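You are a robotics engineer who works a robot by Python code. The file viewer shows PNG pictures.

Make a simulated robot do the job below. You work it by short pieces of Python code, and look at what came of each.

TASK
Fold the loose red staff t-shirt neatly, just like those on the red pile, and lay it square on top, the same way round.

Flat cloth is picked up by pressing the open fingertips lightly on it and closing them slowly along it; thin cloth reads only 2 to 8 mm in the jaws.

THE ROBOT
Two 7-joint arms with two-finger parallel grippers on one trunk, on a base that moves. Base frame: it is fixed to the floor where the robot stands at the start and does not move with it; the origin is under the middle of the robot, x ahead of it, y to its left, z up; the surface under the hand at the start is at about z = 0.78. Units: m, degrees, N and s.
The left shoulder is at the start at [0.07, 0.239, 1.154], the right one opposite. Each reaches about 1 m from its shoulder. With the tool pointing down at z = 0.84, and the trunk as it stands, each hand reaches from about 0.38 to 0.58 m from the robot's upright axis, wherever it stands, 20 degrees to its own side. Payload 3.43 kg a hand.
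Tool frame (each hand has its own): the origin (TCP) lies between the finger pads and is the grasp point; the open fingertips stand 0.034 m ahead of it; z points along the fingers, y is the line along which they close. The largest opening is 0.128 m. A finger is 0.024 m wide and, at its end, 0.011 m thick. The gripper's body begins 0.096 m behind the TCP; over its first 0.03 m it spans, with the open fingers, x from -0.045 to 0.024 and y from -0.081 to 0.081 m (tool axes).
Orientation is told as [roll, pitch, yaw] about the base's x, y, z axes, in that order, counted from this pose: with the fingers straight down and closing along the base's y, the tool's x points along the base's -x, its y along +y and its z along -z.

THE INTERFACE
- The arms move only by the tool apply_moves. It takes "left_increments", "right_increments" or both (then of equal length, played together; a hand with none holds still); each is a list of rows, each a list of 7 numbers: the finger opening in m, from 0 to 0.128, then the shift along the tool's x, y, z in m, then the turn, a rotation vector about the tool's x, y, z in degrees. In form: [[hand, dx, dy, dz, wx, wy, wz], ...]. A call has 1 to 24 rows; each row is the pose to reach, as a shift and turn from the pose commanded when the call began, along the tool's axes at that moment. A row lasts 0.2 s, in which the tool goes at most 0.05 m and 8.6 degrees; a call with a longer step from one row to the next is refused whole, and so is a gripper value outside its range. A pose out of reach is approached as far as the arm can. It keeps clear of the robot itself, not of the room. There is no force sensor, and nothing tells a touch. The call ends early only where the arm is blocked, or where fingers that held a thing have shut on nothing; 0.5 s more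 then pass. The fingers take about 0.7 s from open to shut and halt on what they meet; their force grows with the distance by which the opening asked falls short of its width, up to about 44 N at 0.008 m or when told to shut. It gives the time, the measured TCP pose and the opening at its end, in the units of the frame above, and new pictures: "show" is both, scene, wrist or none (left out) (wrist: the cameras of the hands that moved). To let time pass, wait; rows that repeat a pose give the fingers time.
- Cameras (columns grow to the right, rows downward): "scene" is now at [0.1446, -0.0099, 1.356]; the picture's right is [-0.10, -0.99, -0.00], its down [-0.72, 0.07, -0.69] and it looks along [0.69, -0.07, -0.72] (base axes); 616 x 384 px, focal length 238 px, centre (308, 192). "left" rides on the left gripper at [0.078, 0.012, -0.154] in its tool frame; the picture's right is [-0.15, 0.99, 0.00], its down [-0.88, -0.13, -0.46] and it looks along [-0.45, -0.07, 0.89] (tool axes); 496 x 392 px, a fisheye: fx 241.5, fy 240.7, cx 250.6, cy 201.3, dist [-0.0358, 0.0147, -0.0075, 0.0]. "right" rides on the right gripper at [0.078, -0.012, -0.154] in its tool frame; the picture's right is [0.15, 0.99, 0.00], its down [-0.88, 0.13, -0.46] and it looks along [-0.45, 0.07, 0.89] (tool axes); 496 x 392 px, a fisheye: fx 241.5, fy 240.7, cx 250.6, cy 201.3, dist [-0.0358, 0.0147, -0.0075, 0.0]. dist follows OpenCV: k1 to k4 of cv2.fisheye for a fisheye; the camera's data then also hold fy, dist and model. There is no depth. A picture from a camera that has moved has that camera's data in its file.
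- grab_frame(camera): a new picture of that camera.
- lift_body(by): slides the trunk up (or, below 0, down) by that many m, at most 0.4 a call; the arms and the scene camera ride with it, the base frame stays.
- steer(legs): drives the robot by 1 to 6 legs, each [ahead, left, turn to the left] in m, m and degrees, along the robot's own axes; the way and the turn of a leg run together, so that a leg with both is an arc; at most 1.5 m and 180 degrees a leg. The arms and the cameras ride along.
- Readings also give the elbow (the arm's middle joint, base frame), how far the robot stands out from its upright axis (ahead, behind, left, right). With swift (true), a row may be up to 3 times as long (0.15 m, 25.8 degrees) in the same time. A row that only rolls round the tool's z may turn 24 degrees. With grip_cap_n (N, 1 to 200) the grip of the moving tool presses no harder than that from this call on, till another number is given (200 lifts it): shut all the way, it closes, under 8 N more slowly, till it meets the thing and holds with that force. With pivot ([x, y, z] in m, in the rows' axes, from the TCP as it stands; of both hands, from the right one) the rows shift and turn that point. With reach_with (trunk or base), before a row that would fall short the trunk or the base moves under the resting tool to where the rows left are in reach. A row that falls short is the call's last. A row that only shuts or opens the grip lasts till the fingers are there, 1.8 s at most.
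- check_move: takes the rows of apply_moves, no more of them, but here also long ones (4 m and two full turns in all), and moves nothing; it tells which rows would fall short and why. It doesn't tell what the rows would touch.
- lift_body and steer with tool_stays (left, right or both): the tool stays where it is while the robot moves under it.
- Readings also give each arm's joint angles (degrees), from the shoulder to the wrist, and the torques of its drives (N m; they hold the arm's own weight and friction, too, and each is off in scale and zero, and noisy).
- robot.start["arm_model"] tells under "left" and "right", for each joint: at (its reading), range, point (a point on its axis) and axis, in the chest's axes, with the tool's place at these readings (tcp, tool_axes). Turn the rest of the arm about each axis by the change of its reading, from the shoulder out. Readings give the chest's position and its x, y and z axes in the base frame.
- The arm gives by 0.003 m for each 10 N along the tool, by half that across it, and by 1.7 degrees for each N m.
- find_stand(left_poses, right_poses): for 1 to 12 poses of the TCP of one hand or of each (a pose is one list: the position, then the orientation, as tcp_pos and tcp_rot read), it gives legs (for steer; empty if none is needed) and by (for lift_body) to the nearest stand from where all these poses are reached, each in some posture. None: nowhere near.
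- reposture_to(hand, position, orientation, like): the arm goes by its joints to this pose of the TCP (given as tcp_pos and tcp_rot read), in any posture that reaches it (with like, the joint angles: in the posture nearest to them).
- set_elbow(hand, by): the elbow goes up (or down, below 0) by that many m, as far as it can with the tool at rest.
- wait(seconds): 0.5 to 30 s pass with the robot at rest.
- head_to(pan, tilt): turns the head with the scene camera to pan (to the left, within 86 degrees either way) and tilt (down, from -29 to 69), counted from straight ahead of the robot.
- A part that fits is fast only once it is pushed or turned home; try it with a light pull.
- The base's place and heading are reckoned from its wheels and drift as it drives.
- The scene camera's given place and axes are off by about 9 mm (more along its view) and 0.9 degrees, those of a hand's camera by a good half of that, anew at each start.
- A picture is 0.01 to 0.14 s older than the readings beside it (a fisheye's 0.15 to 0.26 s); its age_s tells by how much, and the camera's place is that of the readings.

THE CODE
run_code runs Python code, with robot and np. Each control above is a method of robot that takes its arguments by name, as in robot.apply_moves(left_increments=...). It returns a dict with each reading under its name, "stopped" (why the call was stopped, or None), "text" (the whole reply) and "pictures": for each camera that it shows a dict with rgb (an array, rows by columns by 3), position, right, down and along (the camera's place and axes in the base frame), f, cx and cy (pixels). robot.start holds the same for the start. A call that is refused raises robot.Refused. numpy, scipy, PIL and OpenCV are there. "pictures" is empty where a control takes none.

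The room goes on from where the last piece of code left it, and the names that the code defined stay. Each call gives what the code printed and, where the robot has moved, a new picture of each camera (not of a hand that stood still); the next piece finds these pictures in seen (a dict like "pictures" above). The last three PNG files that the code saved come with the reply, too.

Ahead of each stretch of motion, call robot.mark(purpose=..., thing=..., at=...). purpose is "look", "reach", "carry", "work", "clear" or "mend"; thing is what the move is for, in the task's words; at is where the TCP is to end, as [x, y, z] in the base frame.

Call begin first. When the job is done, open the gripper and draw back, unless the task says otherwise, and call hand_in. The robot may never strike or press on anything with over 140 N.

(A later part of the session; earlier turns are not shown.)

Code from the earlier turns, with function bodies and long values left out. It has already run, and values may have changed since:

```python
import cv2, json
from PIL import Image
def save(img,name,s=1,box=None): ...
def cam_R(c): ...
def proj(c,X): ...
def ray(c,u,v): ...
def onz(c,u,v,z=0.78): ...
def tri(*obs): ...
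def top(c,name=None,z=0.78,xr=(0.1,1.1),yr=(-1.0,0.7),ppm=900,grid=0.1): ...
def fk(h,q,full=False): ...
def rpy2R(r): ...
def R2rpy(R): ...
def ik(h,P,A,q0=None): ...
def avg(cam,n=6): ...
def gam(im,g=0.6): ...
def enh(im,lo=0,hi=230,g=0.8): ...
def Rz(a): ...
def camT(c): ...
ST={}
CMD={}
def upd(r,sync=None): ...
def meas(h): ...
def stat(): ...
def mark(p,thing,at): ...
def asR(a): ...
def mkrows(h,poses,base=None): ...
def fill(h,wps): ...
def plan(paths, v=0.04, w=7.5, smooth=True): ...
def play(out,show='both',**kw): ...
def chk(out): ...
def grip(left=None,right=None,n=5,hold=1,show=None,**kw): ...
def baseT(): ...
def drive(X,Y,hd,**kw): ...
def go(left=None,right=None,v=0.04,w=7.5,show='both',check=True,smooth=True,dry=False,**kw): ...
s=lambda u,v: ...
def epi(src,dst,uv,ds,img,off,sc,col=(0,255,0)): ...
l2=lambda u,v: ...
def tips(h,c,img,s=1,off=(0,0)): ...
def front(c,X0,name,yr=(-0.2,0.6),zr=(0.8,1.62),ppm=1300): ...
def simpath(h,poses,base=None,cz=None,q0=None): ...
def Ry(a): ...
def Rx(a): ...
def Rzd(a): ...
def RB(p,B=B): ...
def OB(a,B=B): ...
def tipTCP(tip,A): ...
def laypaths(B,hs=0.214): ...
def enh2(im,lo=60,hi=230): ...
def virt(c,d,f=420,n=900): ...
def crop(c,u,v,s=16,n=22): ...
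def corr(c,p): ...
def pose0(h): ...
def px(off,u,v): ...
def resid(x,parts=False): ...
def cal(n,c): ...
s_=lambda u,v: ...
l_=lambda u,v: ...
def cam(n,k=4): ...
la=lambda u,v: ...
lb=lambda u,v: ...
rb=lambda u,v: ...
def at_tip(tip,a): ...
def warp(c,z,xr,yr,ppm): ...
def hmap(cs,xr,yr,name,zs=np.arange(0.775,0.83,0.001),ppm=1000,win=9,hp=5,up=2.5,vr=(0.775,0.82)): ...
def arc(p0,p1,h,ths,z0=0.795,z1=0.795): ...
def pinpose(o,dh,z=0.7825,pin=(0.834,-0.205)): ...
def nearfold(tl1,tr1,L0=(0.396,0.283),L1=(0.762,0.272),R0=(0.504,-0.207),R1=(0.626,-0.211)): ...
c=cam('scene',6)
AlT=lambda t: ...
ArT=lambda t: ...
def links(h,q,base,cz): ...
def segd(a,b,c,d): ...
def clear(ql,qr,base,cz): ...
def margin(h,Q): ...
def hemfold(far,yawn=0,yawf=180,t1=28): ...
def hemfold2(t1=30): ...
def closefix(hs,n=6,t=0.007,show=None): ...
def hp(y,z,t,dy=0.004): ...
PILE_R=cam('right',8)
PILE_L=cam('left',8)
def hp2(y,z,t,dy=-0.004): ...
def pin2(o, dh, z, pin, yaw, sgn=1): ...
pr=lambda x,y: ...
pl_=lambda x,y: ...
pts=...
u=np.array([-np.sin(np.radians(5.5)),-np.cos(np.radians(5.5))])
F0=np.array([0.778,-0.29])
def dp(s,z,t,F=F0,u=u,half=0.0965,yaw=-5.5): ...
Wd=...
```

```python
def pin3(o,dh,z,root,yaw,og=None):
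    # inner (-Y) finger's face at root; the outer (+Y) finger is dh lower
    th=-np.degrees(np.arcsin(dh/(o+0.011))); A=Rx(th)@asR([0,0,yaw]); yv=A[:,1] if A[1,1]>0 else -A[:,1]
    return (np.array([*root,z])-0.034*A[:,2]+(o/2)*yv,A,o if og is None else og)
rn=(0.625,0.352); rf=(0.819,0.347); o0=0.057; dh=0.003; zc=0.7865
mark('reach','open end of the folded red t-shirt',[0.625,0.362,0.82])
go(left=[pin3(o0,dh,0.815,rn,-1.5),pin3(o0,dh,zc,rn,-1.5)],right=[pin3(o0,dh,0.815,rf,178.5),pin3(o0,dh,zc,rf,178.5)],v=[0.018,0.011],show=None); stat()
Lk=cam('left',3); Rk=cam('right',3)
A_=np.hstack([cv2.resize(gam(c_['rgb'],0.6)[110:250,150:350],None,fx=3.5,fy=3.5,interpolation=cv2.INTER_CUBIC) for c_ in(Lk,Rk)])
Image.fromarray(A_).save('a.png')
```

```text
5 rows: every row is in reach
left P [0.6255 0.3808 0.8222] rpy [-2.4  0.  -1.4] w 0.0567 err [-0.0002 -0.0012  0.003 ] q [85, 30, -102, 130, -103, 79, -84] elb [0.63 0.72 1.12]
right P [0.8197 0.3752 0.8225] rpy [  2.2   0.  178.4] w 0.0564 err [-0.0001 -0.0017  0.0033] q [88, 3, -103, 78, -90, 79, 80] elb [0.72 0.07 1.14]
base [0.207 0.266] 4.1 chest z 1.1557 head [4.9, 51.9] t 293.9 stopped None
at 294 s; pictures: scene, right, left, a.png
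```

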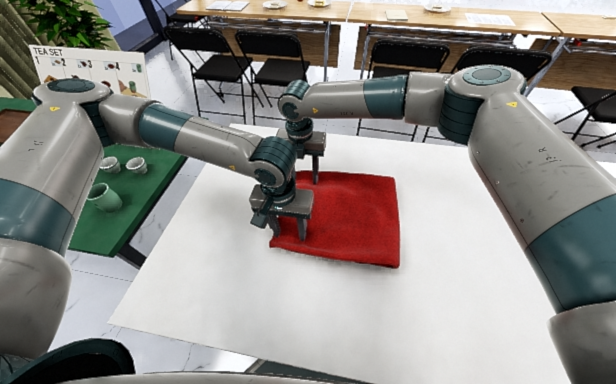

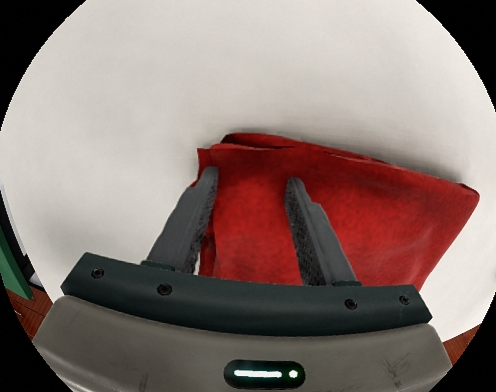

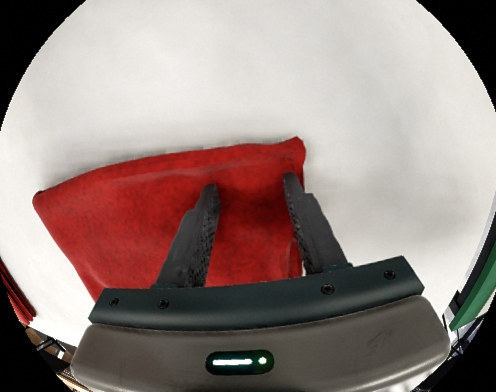

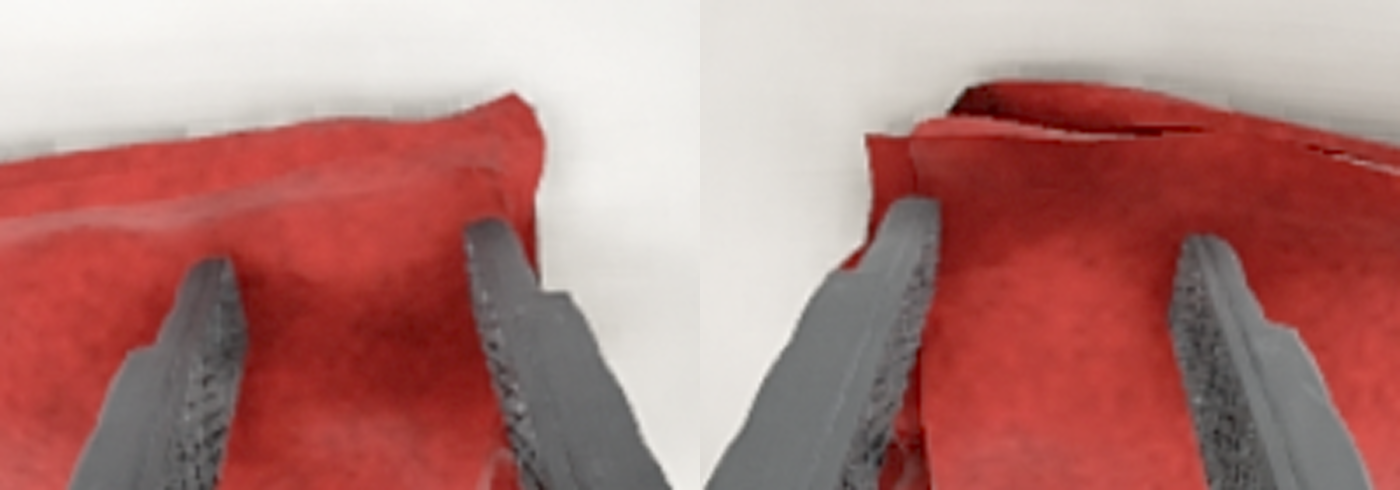

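```python
mark('carry','folded red t-shirt',[0.62,-0.545,0.89])
os_=list(np.linspace(o0,0.02,7)[1:])
out={'left':[pin3(o,dh,zc,rn,-1.5) for o in os_]+[pin3(0.013,dh*0.8,zc,rn,-1.5,0.0)]*2,'right':[pin3(o,dh,zc,rf,178.5) for o in os_]+[pin3(0.013,dh*0.8,zc,rf,178.5,0.0)]*2}
play(out,None); stat()
Lk=cam('left',3); Rk=cam('right',3)
A_=np.hstack([cv2.resize(gam(c_['rgb'],0.6)[110:290,150:350],None,fx=3.5,fy=3.5,interpolation=cv2.INTER_CUBIC) for c_ in(Lk,Rk)])
Image.fromarray(A_).save('a.png')
S=cam('scene',4); save(gam(S['rgb'],0.7),'b.png',5,(220,130,440,300))
```

```text
left P [0.6254 0.3621 0.8226] rpy [-5.5 -0.5 -1.5] w 0.006 err [0.0003 0.0002 0.0029] q [84, 29, -101, 130, -104, 77, -83] elb [0.64 0.72 1.11]
right P [0.8192 0.357  0.823 ] rpy [  5.6   0.3 178.5] w 0.0078 err [0.0001 0.0001 0.0033] q [89, 4, -104, 79, -90, 81, 81] elb [0.72 0.06 1.14]
base [0.207 0.266] 4.1 chest z 1.1555 head [4.9, 51.9] t 296.2 stopped None
at 297 s; pictures: scene, right, left, a.png, b.png
```

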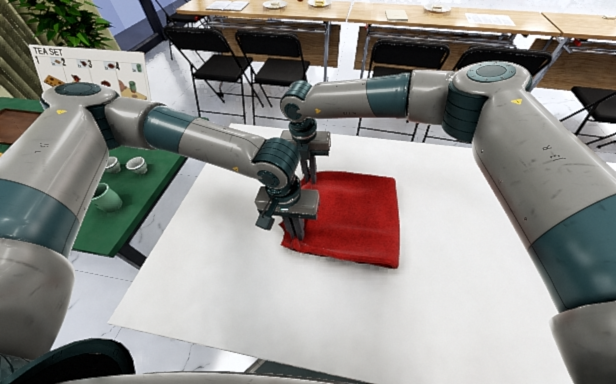

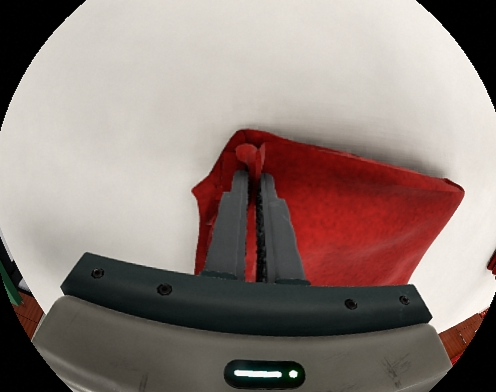

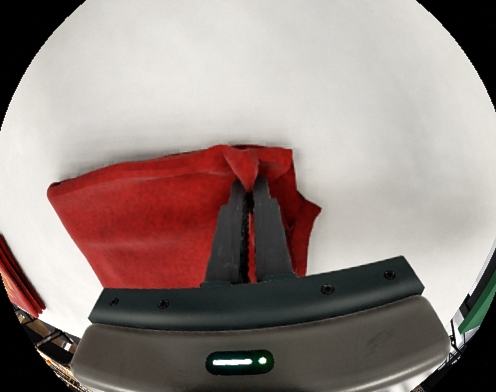

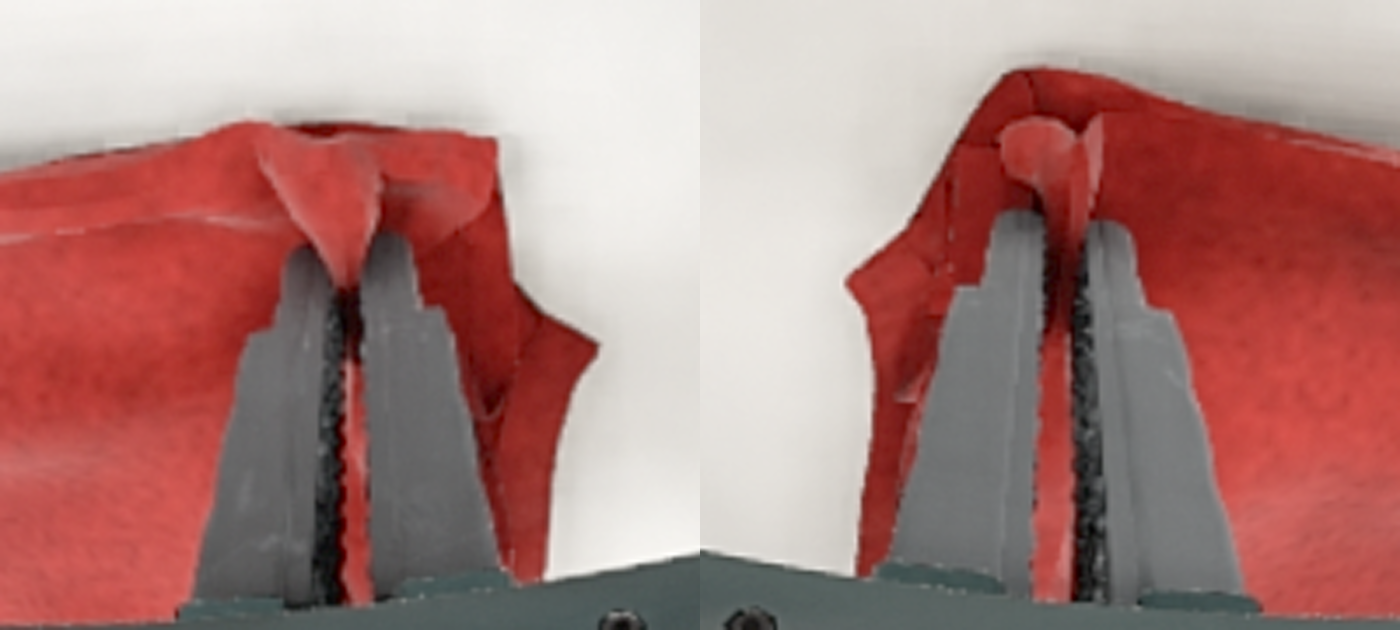

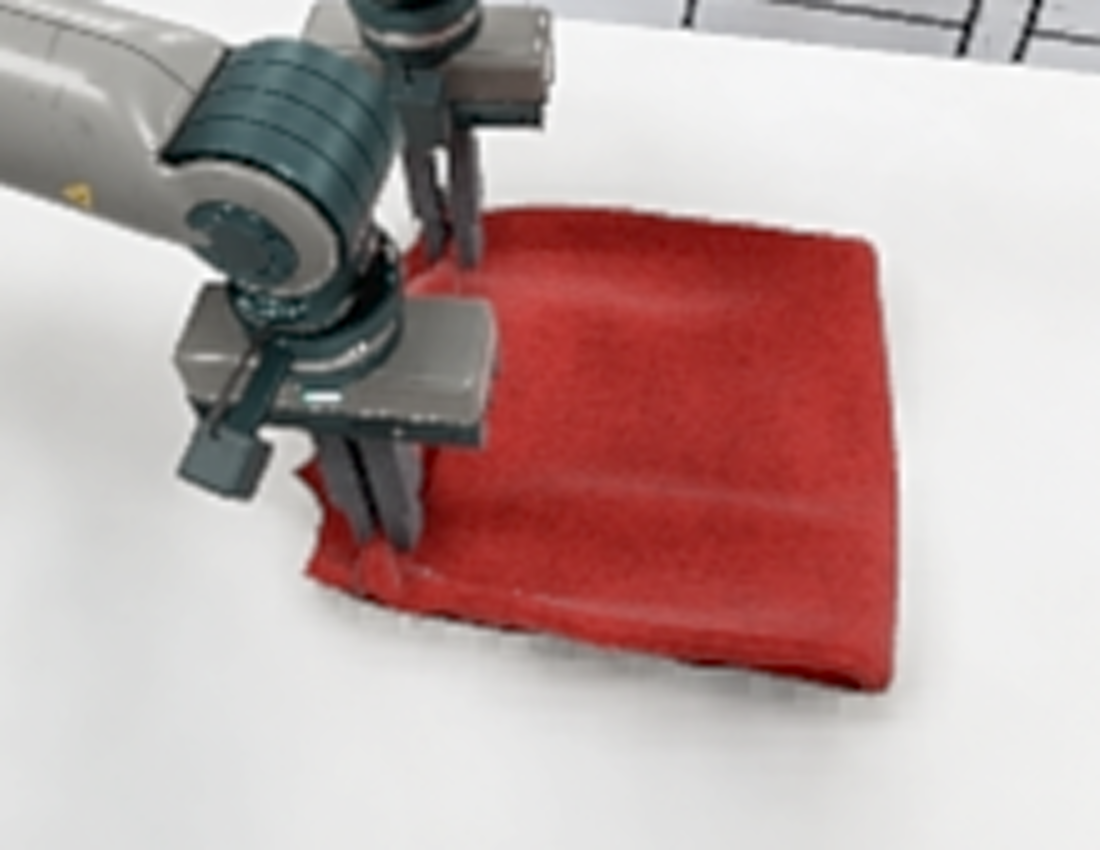

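```python
Lk=cam('left',8); Rk=cam('right',8); S=cam('scene',8)
Image.fromarray(gam(np.hstack([top(Lk,z=0.785,xr=(0.54,0.9),yr=(0.22,0.48),ppm=2800,grid=0.05),top(Rk,z=0.785,xr=(0.54,0.9),yr=(0.22,0.48),ppm=2800,grid=0.05)]),0.6)).save('a.png')
save(enh2(Lk['rgb'],20,200),'b.png',8,(190,130,330,280))
save(enh2(Rk['rgb'],20,190),'c.png',8,(180,120,320,270))
```

```text
at 302 s; pictures: a.png, b.png, c.png
```

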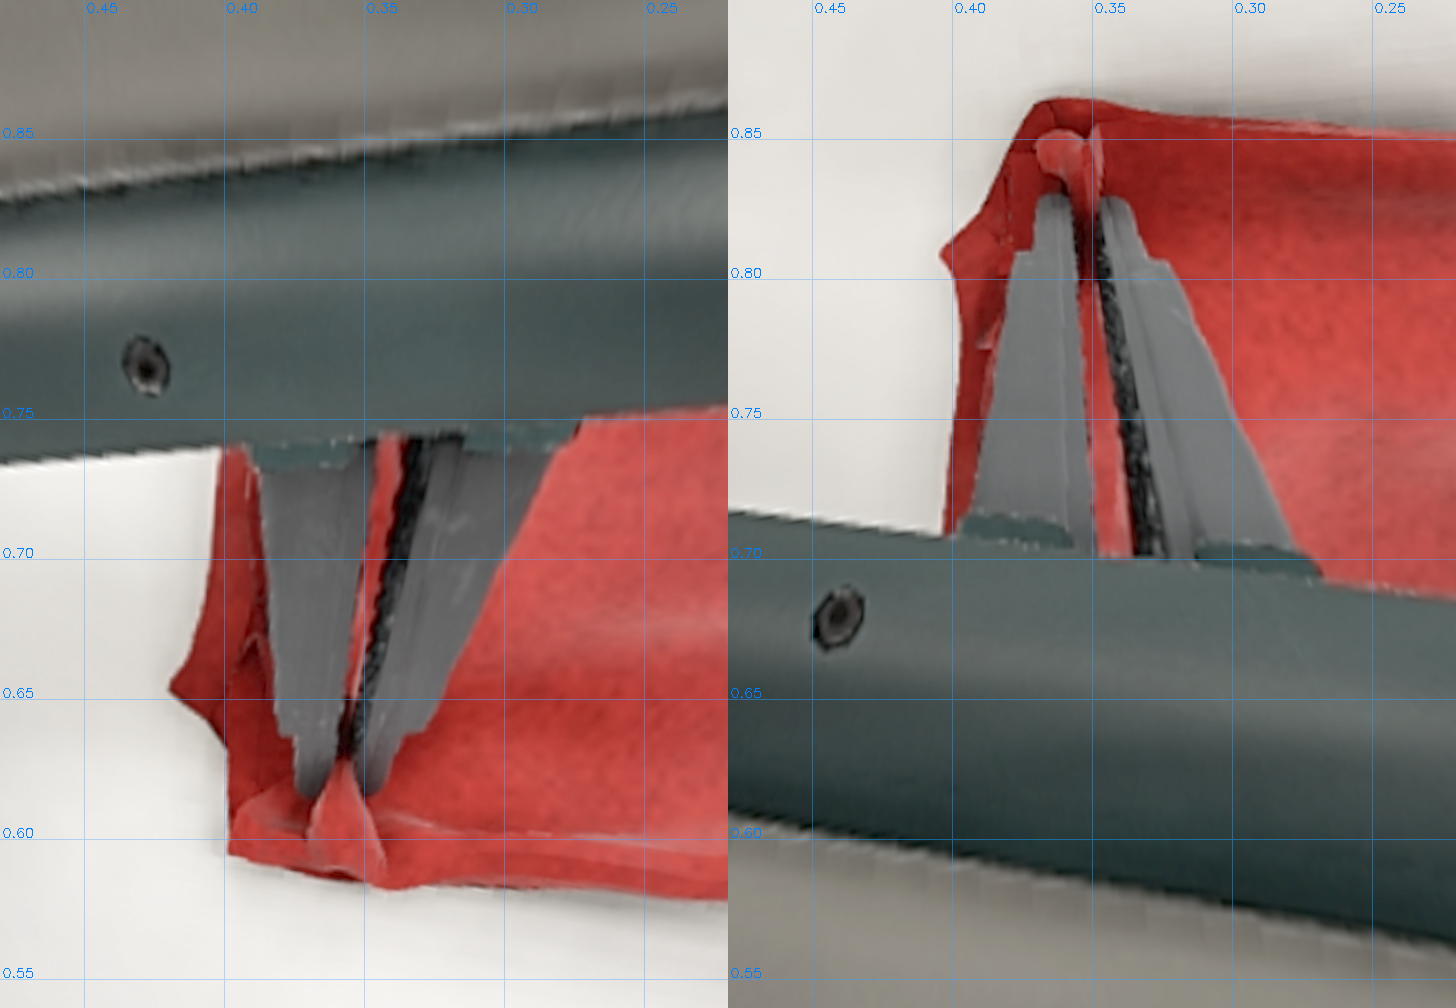

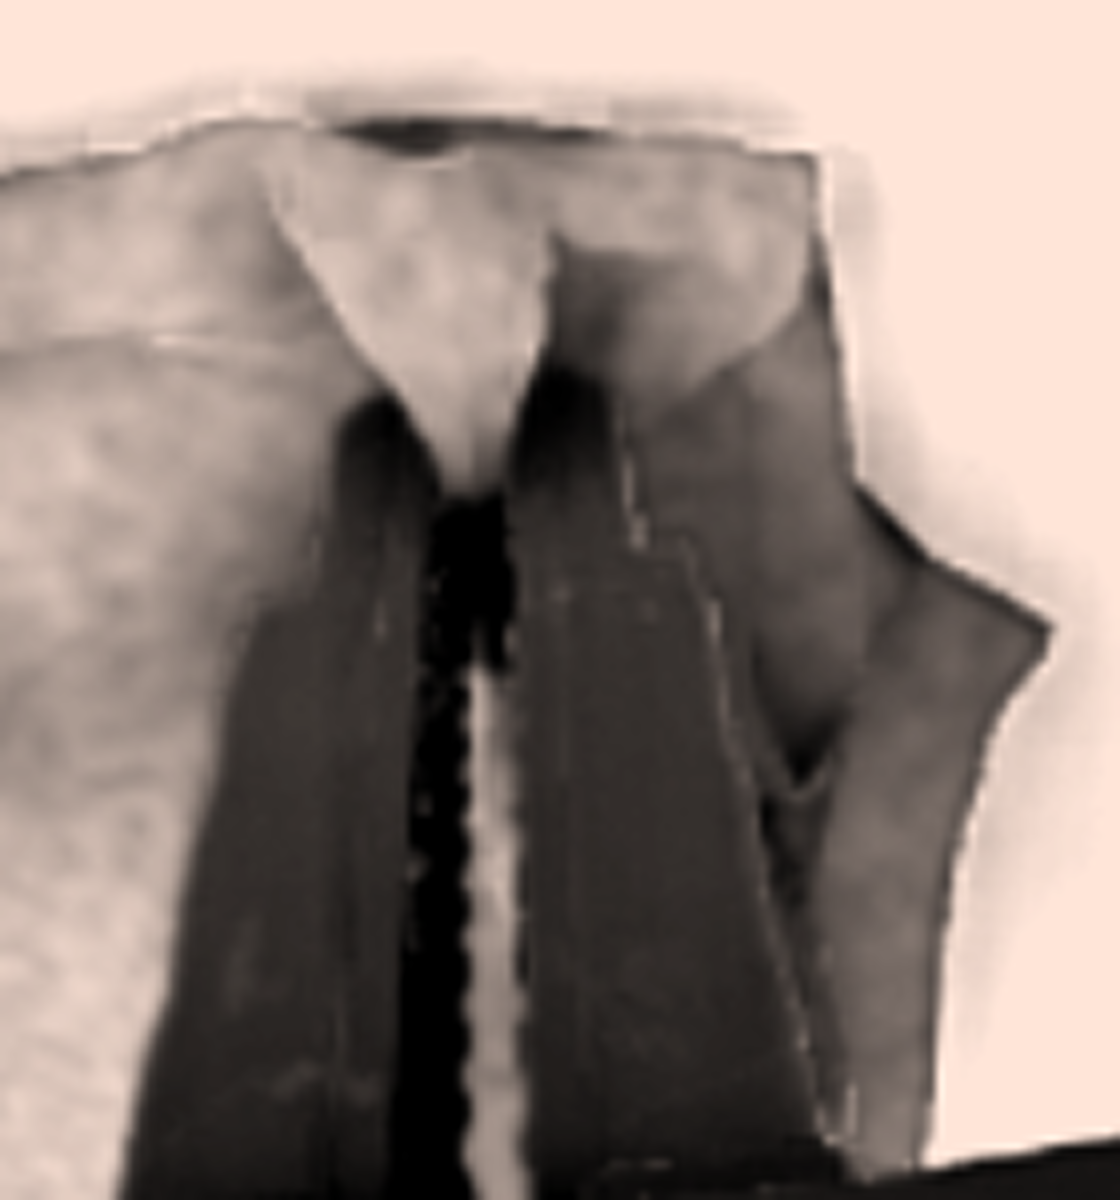

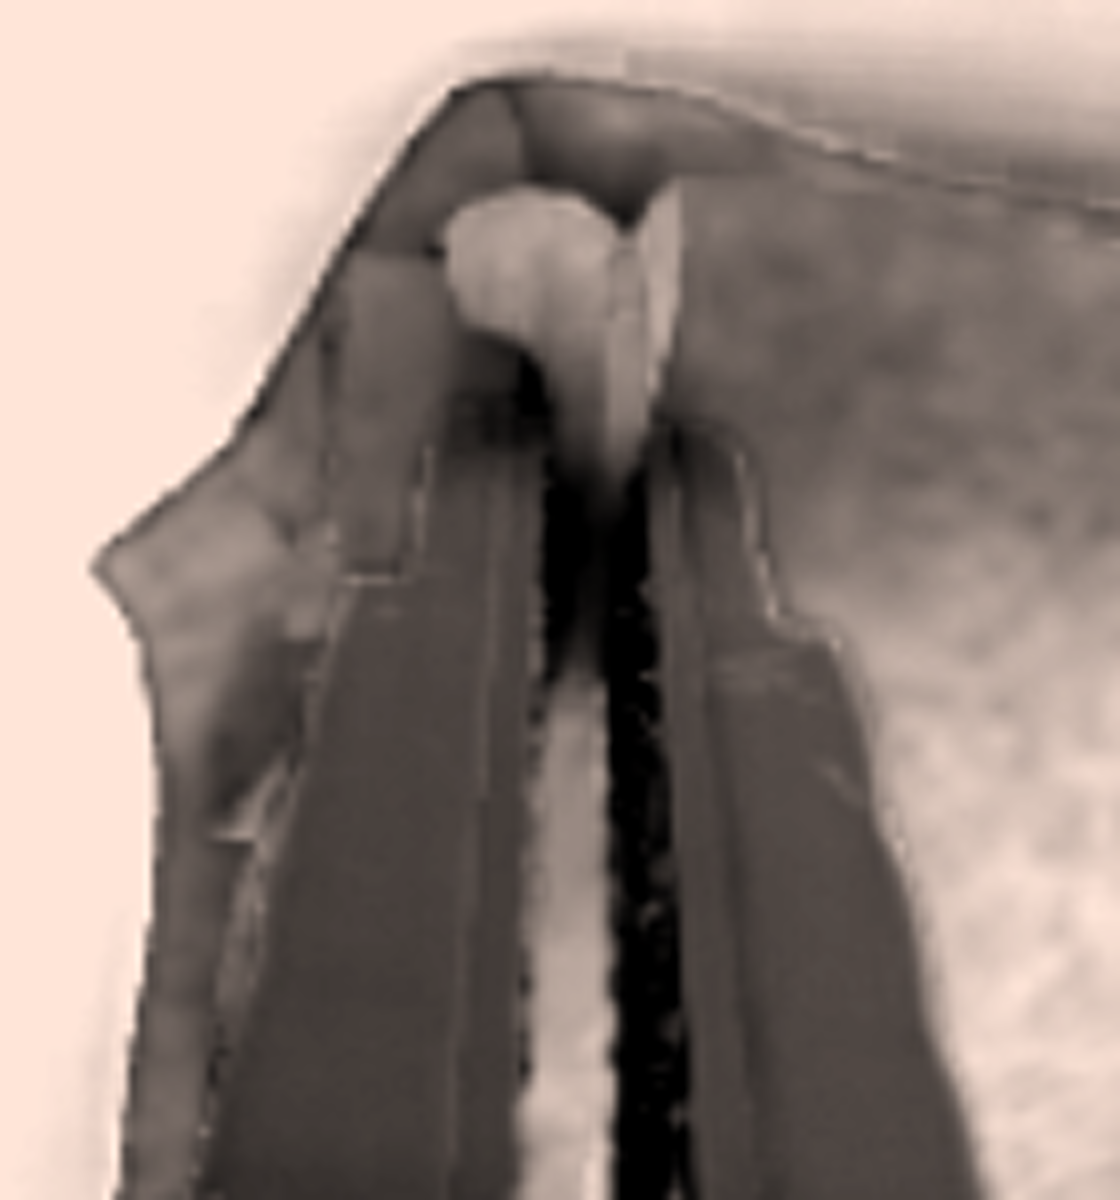

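```python
mark('mend','open end of the folded red t-shirt: lay it flat again',[0.625,0.382,0.82])
os_=list(np.linspace(0.016,0.06,8))
out={'left':[pin3(o,dh,zc,rn,-1.5) for o in os_+[0.06]],'right':[pin3(o,dh,zc,rf,178.5) for o in os_+[0.06]]}
play(out,None); stat()
Lk=cam('left',6); Rk=cam('right',6); S=cam('scene',4)
Image.fromarray(gam(np.hstack([top(Lk,z=0.785,xr=(0.54,0.9),yr=(0.22,0.48),ppm=2800,grid=0.05),top(Rk,z=0.785,xr=(0.54,0.9),yr=(0.22,0.48),ppm=2800,grid=0.05)]),0.6)).save('a.png')
save(gam(S['rgb'],0.7),'b.png',5,(220,130,440,300))
```

```text
left P [0.6261 0.3812 0.8218] rpy [-2.7 -0.2 -1.9] w 0.0598 err [ 0.0003 -0.0022  0.0026] q [85, 31, -102, 130, -104, 79, -85] elb [0.63 0.72 1.12]
right P [0.8199 0.3763 0.8213] rpy [  2.8   0.3 178.5] w 0.0598 err [ 0.0001 -0.0021  0.0021] q [88, 3, -103, 78, -90, 80, 81] elb [0.72 0.07 1.14]
base [0.207 0.266] 4.1 chest z 1.1554 head [4.9, 51.9] t 303.8 stopped None
at 305 s; pictures: scene, right, left, a.png, b.png
```

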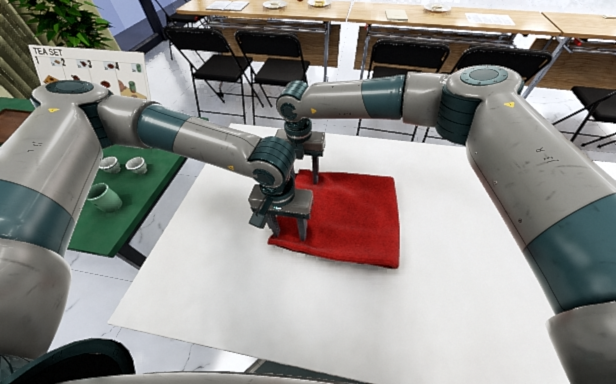

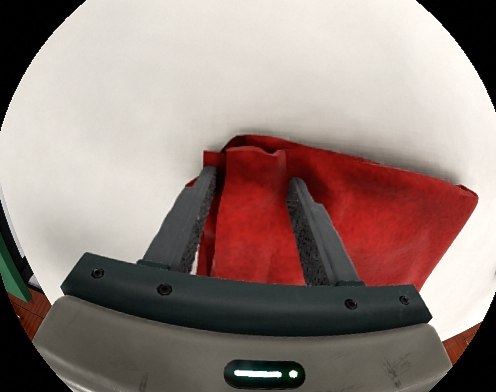

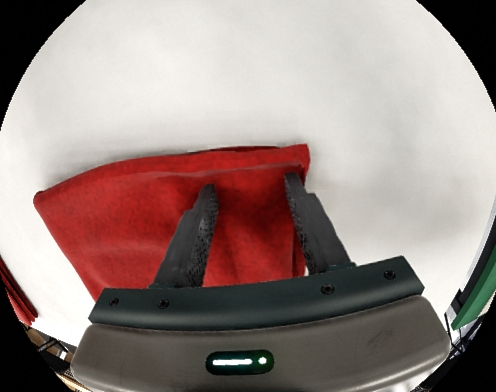

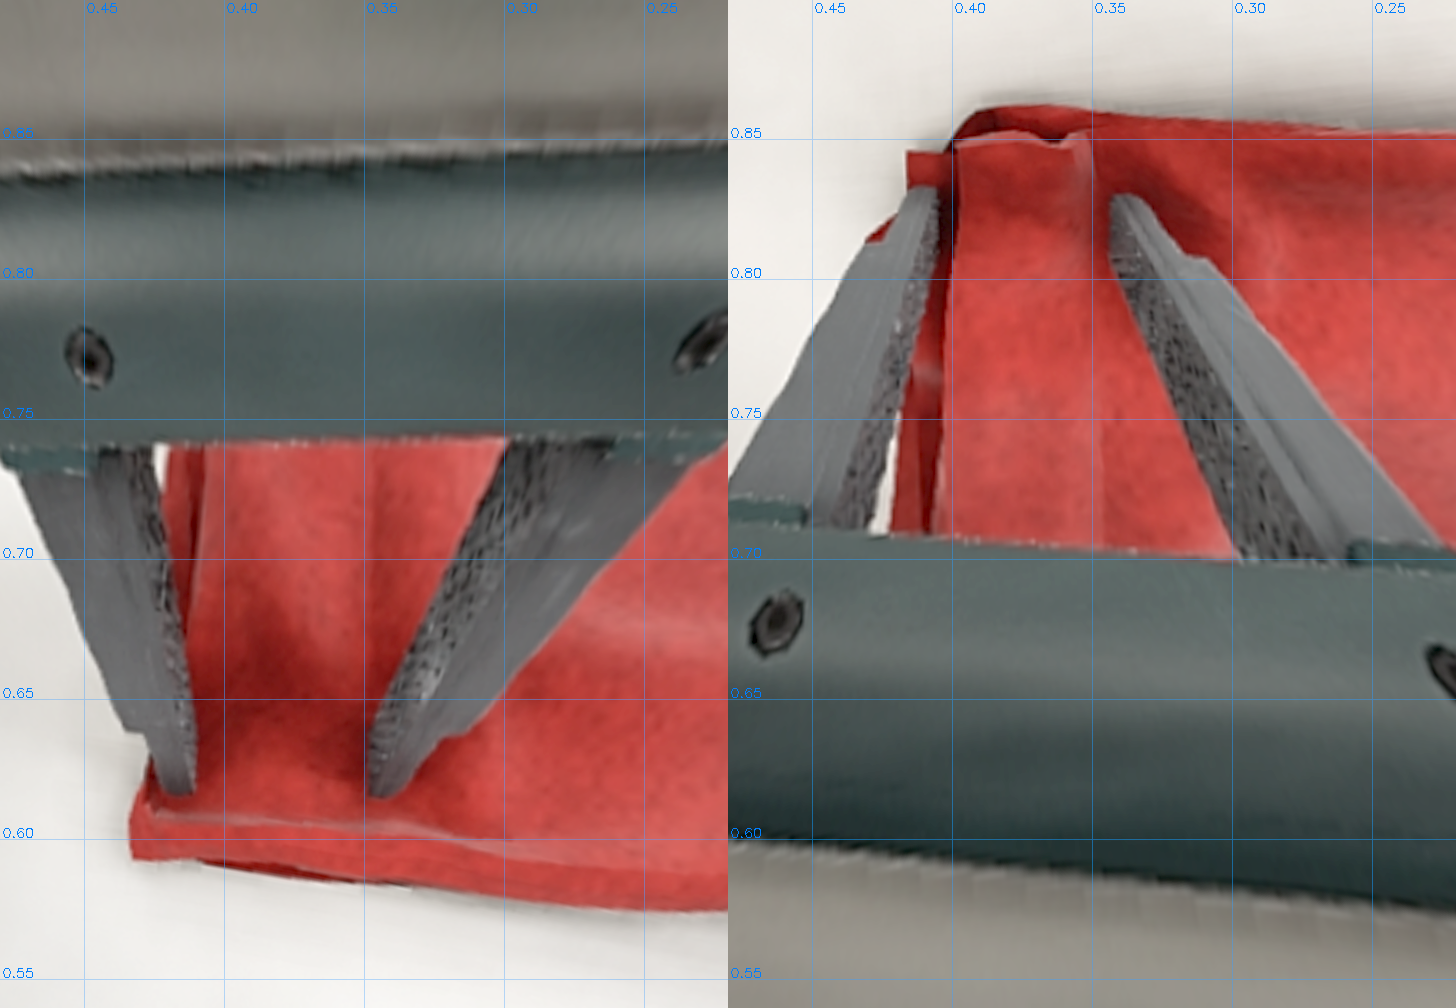

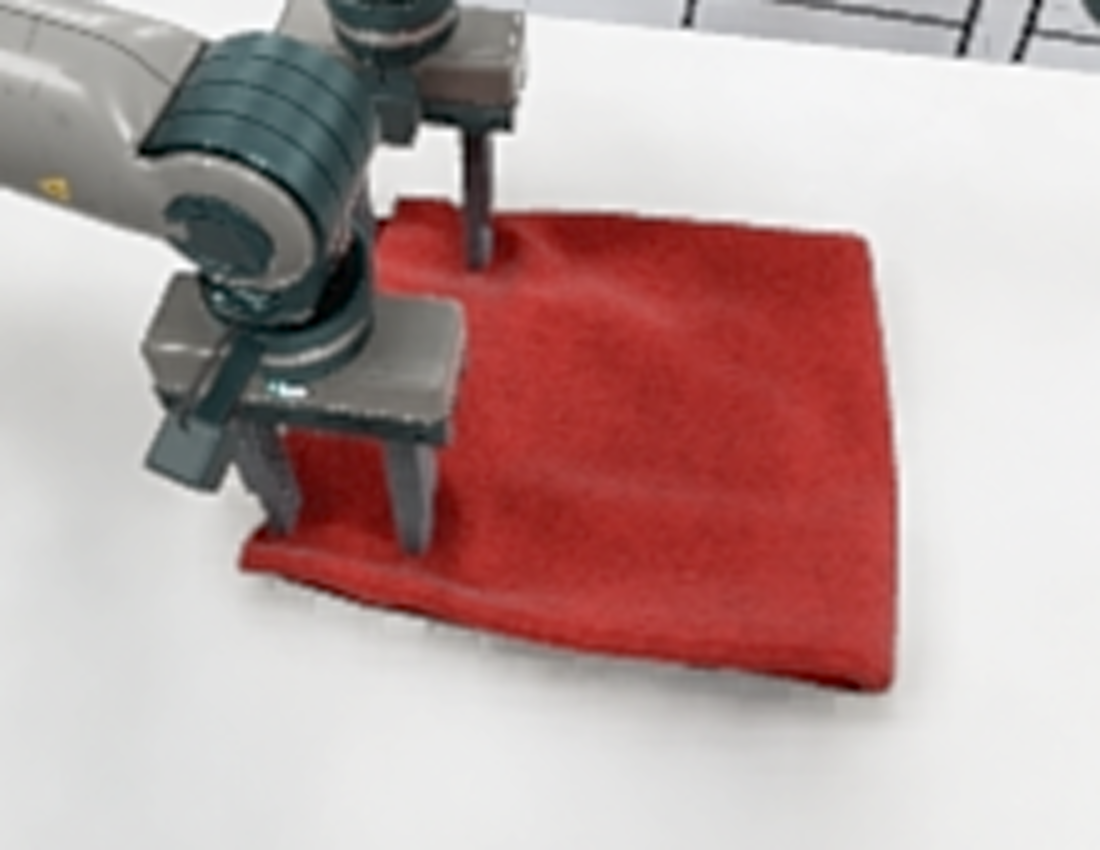

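```python
mark('reach','closed fold of the red t-shirt',[0.61,0.108,0.82])
PL,A1,_=CMD['left']; PR,A2,_=CMD['right']
go(left=[(PL+[0,0.002,0.03],A1,0.06),at_tip([0.618,0.30,0.865],[0,0,-1]),at_tip([0.61,0.14,0.862],[0,0,-1])+(0.045,)],
   right=[(PR+[0,0.002,0.03],A2,0.06),at_tip([0.82,0.296,0.865],[0,0,179]),at_tip([0.818,0.136,0.862],[0,0,179])+(0.045,)],v=[0.015,0.04,0.04],show=None); stat()
Lk=cam('left',8); Rk=cam('right',8); S=cam('scene',8)
save(gam(S['rgb'],0.7),'b.png',5,(220,130,440,300))
Image.fromarray(gam(np.hstack([top(Lk,z=0.793,xr=(0.54,0.9),yr=(0.05,0.48),ppm=1800,grid=0.05),top(Rk,z=0.793,xr=(0.54,0.9),yr=(0.05,0.48),ppm=1800,grid=0.05)]),0.7)).save('a.png')
top(S,'c.png',z=0.795,xr=(0.52,0.92),yr=(0.0,0.48),ppm=2000,grid=0.05)
```

```text
9 rows: every row is in reach
left P [0.6101 0.138  0.8956] rpy [ 0.3  0.1 -1.2] w 0.0452 err [ 0.0001 -0.002  -0.0004] q [92, -6, -95, 108, -90, 85, -71] elb [0.69 0.46 1.17]
right P [0.8176 0.1328 0.8958] rpy [-1.000e-01 -2.000e-01  1.791e+02] w 0.045 err [-0.0004 -0.0032 -0.0002] q [96, 36, -101, 103, -87, 81, 71] elb [ 0.67 -0.17  1.18]
base [0.207 0.266] 4.1 chest z 1.1529 head [4.9, 51.9] t 308.3 stopped None
at 308 s; pictures: scene, right, left, b.png, a.png, c.png
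```

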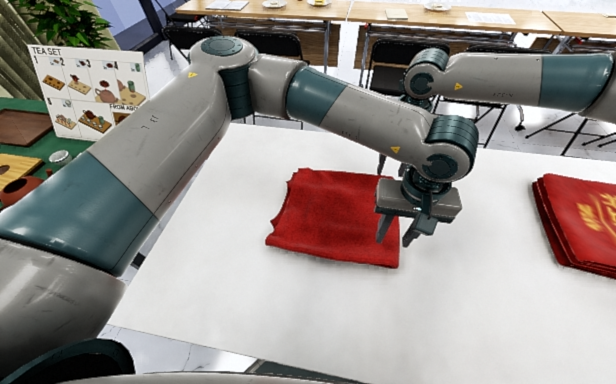

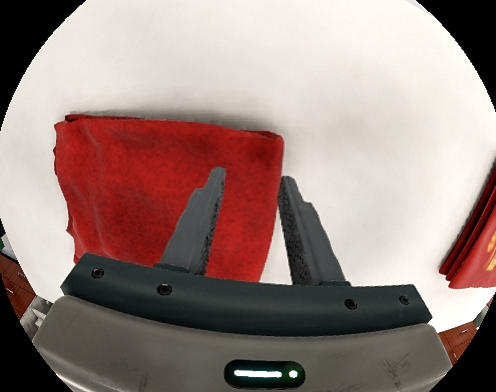

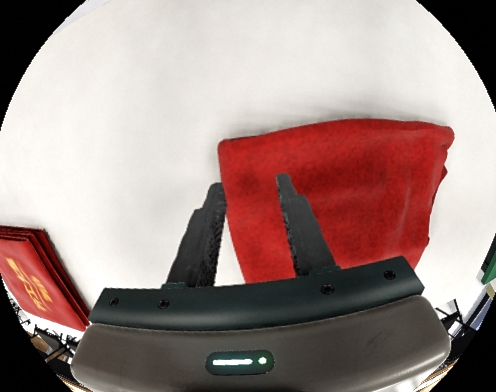

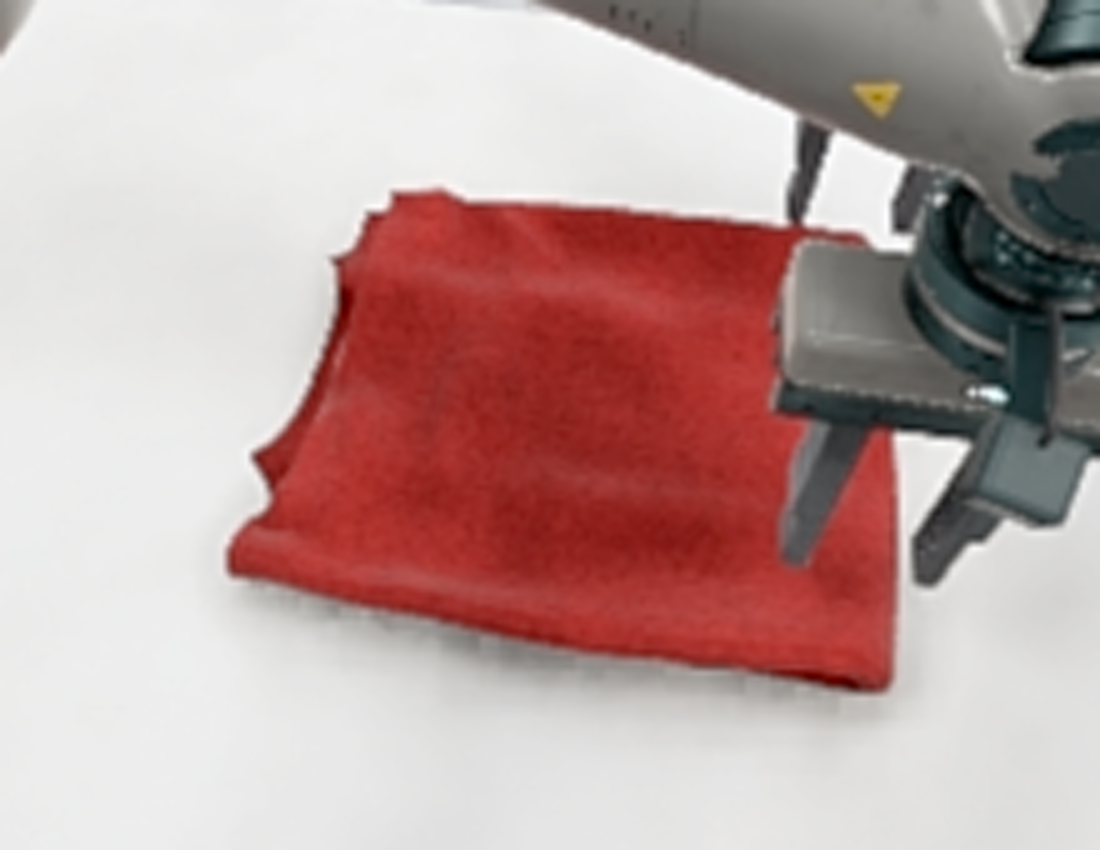

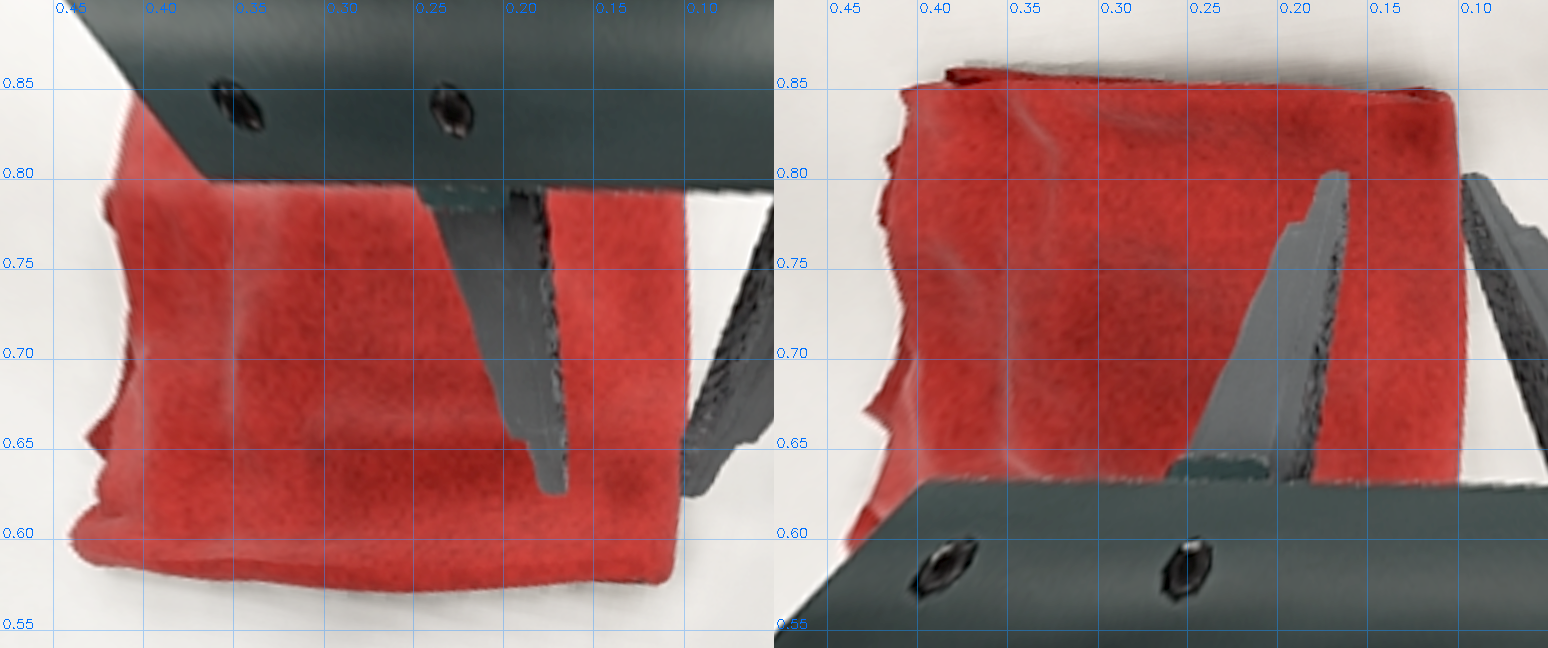

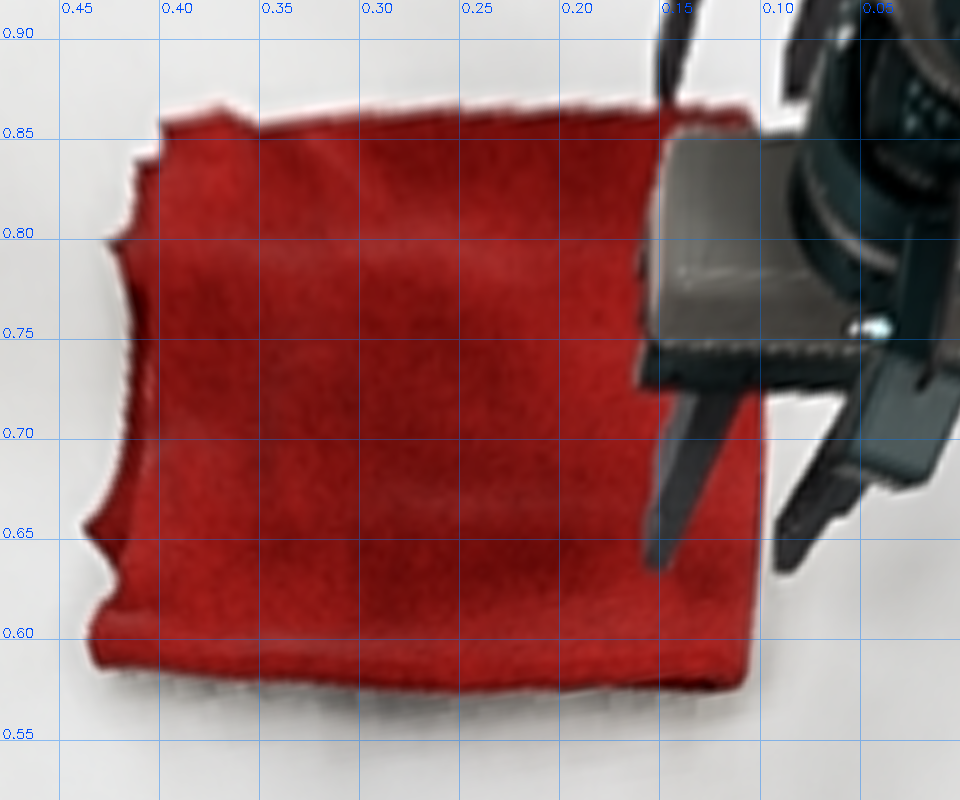

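```python
F0=np.array([0.778,-0.290])
def drape(t1=28,half=0.104):
    S_=[(0.385,1.20,0),(0.36,1.165,-0.1),(0.30,1.12,-0.25),(0.20,1.035,-0.5),(0.11,0.955,-0.75),(0.05,0.895,-0.92),(0.015,0.862,-1),(-0.03,0.87,-0.7)]
    return [dp(s,z,t*t1,F=F0,half=half) for s,z,t in S_]
Wd=drape()
for B_,cz in [((0.2,-0.39,-3),1.25),((0.2,-0.41,-3),1.25),((0.2,-0.40,0),1.25),((0.2,-0.39,-3),1.30),((0.21,-0.37,-3),1.28),((0.2,-0.39,-6),1.28)]:
    E,Q=simpath('left',[w[0] for w in Wd],B_,cz,[110,-10,-90,80,-70,95,-75]); E2,Q2=simpath('right',[w[1] for w in Wd],B_,cz,[110,40,-90,90,-70,90,55])
    leg=Rzd(-B_[2])@np.array([0.355-B_[0],-0.755-B_[1],0])
    print(B_,cz,E.round(2),E2.round(2),np.round([clear(a,b,B_,cz) for a,b in zip(Q,Q2)],3),'leg',round((leg[0]-leg[1]-0.43)*.707,3))
    print('    ',Q[0].round(),Q[6].round(),Q2[0].round(),Q2[6].round())
print([k for k in robot.start.keys()]); print(ST.keys())
```

```text
(0.2, -0.39, -3) 1.25 [0. 0. 0. 0. 0. 0. 0. 0.] [0.   0.   0.   0.   0.   0.01 0.17 0.19] [0.017 0.034 0.05  0.065 0.065 0.041 0.052 0.057] leg 0.071
     [116. -17. -86.  72. -65.  94. -92.] [  79.   51. -102.  123.  -97.   50. -112.] [113.  37. -95.  81. -73. 102.  47.] [  77.  -20.  -90.   38. -116.   98.   59.]
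(0.2, -0.41, -3) 1.25 [0. 0. 0. 0. 0. 0. 0. 0.] [0.   0.   0.   0.   0.   0.07 0.23 0.25] [0.024 0.04  0.053 0.066 0.064 0.047 0.056 0.061] leg 0.056
     [114. -14. -83.  77. -67.  96. -89.] [  75.   54.  -97.  123.  -96.   53. -116.] [113.  35. -95.  81. -72. 101.  49.] [  77.  -20.  -90.   40. -116.   96.   61.]
(0.2, -0.4, 0) 1.25 [0. 0. 0. 0. 0. 0. 0. 0.] [0.   0.   0.   0.   0.   0.   0.12 0.14] [0.024 0.04  0.056 0.069 0.069 0.053 0.051 0.056] leg 0.057
     [118. -19. -86.  72. -63.  93. -94.] [  80.   48. -104.  121.  -94.   50. -115.] [114.  40. -96.  84. -73. 102.  50.] [  77.  -20.  -90.   34. -115.  100.   59.]
(0.2, -0.39, -3) 1.3 [0. 0. 0. 0. 0. 0. 0. 0.] [0.   0.   0.   0.   0.   0.04 0.2  0.21] [0.029 0.039 0.053 0.066 0.064 0.046 0.054 0.056] leg 0.071
     [111. -16. -87.  77. -69.  92. -89.] [  75.   49. -105.  119. -101.   46. -114.] [109.  38. -96.  85. -75.  97.  49.] [  72.  -20.  -90.   36. -120.   94.   59.]
(0.21, -0.37, -3) 1.28 [0. 0. 0. 0. 0. 0. 0. 0.] [0.   0.   0.   0.   0.   0.   0.11 0.12] [0.023 0.036 0.052 0.067 0.069 0.056 0.052 0.055] leg 0.079
     [114. -20. -87.  72. -67.  92. -90.] [  78.   47. -106.  122. -103.   47. -108.] [111.  40. -96.  85. -74. 100.  48.] [  73.  -20.  -90.   35. -119.   99.   58.]
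(0.2, -0.39, -6) 1.28 [0. 0. 0. 0. 0. 0. 0. 0.] [0.   0.   0.   0.   0.   0.11 0.27 0.28] [0.024 0.033 0.048 0.062 0.058 0.049 0.057 0.06 ] leg 0.077
     [111. -13. -85.  78. -69.  94. -87.] [  73.   54. -101.  123. -101.   49. -112.] [110.  33. -95.  80. -74.  99.  47.] [  74.  -20.  -90.   41. -119.   93.   60.]
['stopped', 'text', 'clock', 'left_tcp_pos', 'left_tcp_rot', 'left_gripper_width', 'left_joint angles', 'left_joint torques', 'left_elbow', 'right_tcp_pos', 'right_tcp_rot', 'right_gripper_width', 'right_joint angles', 'right_joint torques', 'right_elbow', 'trunk travel left (down, up)', 'robot x, y, heading', 'stands out', 'chest position', 'chest axes', 'head pan, tilt', 'pictures', 'arm_model']
dict_keys(['stopped', 'clock', 'left_tcp_pos', 'left_tcp_rot', 'left_gripper_width', 'left_joint angles', 'left_joint torques', 'left_elbow', 'right_tcp_pos', 'right_tcp_rot', 'right_gripper_width', 'right_joint angles', 'right_joint torques', 'right_elbow', 'trunk travel left (down, up)', 'robot x, y, heading', 'stands out', 'chest position', 'chest axes', 'head pan, tilt', 'arm_model', "right joints allow a turn about the tool's z of", "left joints allow a turn about the tool's z of"])
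at 308 s; pictures: none, as the robot has not moved
```

```python
def pin4(o,dh,z,root,yaw,og=None):
    # inner (+Y) finger's face at root; the outer (-Y) finger is dh lower
    th=np.degrees(np.arcsin(dh/(o+0.011))); A=Rx(th)@asR([0,0,yaw]); yv=A[:,1] if A[1,1]>0 else -A[:,1]
    return (np.array([*root,z])-0.034*A[:,2]-(o/2)*yv,A,o if og is None else og)
rn=(0.610,0.136); rf=(0.818,0.133); o0=0.043; zc=0.7865
go(left=[pin4(o0,0.005,0.822,rn,-1),pin4(o0,0.005,zc,rn,-1)],right=[pin4(o0,0.005,0.822,rf,179),pin4(o0,0.005,zc,rf,179)],v=[0.025,0.011],show=None); stat()
os_=list(np.linspace(o0,0.018,6)[1:]); dhs=np.linspace(0.005,0.0042,5)
out={'left':[pin4(o,d,zc,rn,-1) for o,d in zip(os_,dhs)]+[pin4(0.01,0.0032,zc,rn,-1,0.0)]*2,'right':[pin4(o,d,zc,rf,179) for o,d in zip(os_,dhs)]+[pin4(0.01,0.0032,zc,rf,179,0.0)]*2}
play(out,None); stat()
Lk=cam('left',3); Rk=cam('right',3)
A_=np.hstack([cv2.resize(gam(c_['rgb'],0.6)[110:290,150:350],None,fx=3.5,fy=3.5,interpolation=cv2.INTER_CUBIC) for c_ in(Lk,Rk)])
Image.fromarray(A_).save('a.png')
S=cam('scene',4); save(gam(S['rgb'],0.7),'b.png',5,(240,130,460,300))
```

```text
6 rows: every row is in reach
left P [0.6086 0.1096 0.8202] rpy [ 5.5  0.  -1.2] w 0.0424 err [-0.0011 -0.0018  0.0018] q [87, -13, -102, 99, -94, 84, -73] elb [0.68 0.41 1.12]
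right P [0.818  0.1052 0.8204] rpy [-5.50e+00  1.00e-01  1.79e+02] w 0.045 err [ 0.0004 -0.0032  0.002 ] q [89, 41, -103, 103, -92, 72, 67] elb [ 0.65 -0.2   1.14]
base [0.207 0.266] 4.1 chest z 1.1541 head [4.9, 51.9] t 310.0 stopped None
left P [0.6092 0.1229 0.8213] rpy [ 8.9  0.2 -1.3] w 0.0073 err [-0.0007 -0.003   0.002 ] q [88, -13, -103, 98, -92, 86, -73] elb [0.68 0.41 1.13]
right P [0.8175 0.1191 0.8217] rpy [ -8.8  -0.2 179. ] w 0.0078 err [-0.0004 -0.0037  0.0024] q [88, 41, -102, 103, -91, 70, 66] elb [ 0.65 -0.2   1.13]
base [0.207 0.266] 4.1 chest z 1.1539 head [4.9, 51.9] t 311.7 stopped None
at 312 s; pictures: scene, right, left, a.png, b.png
```

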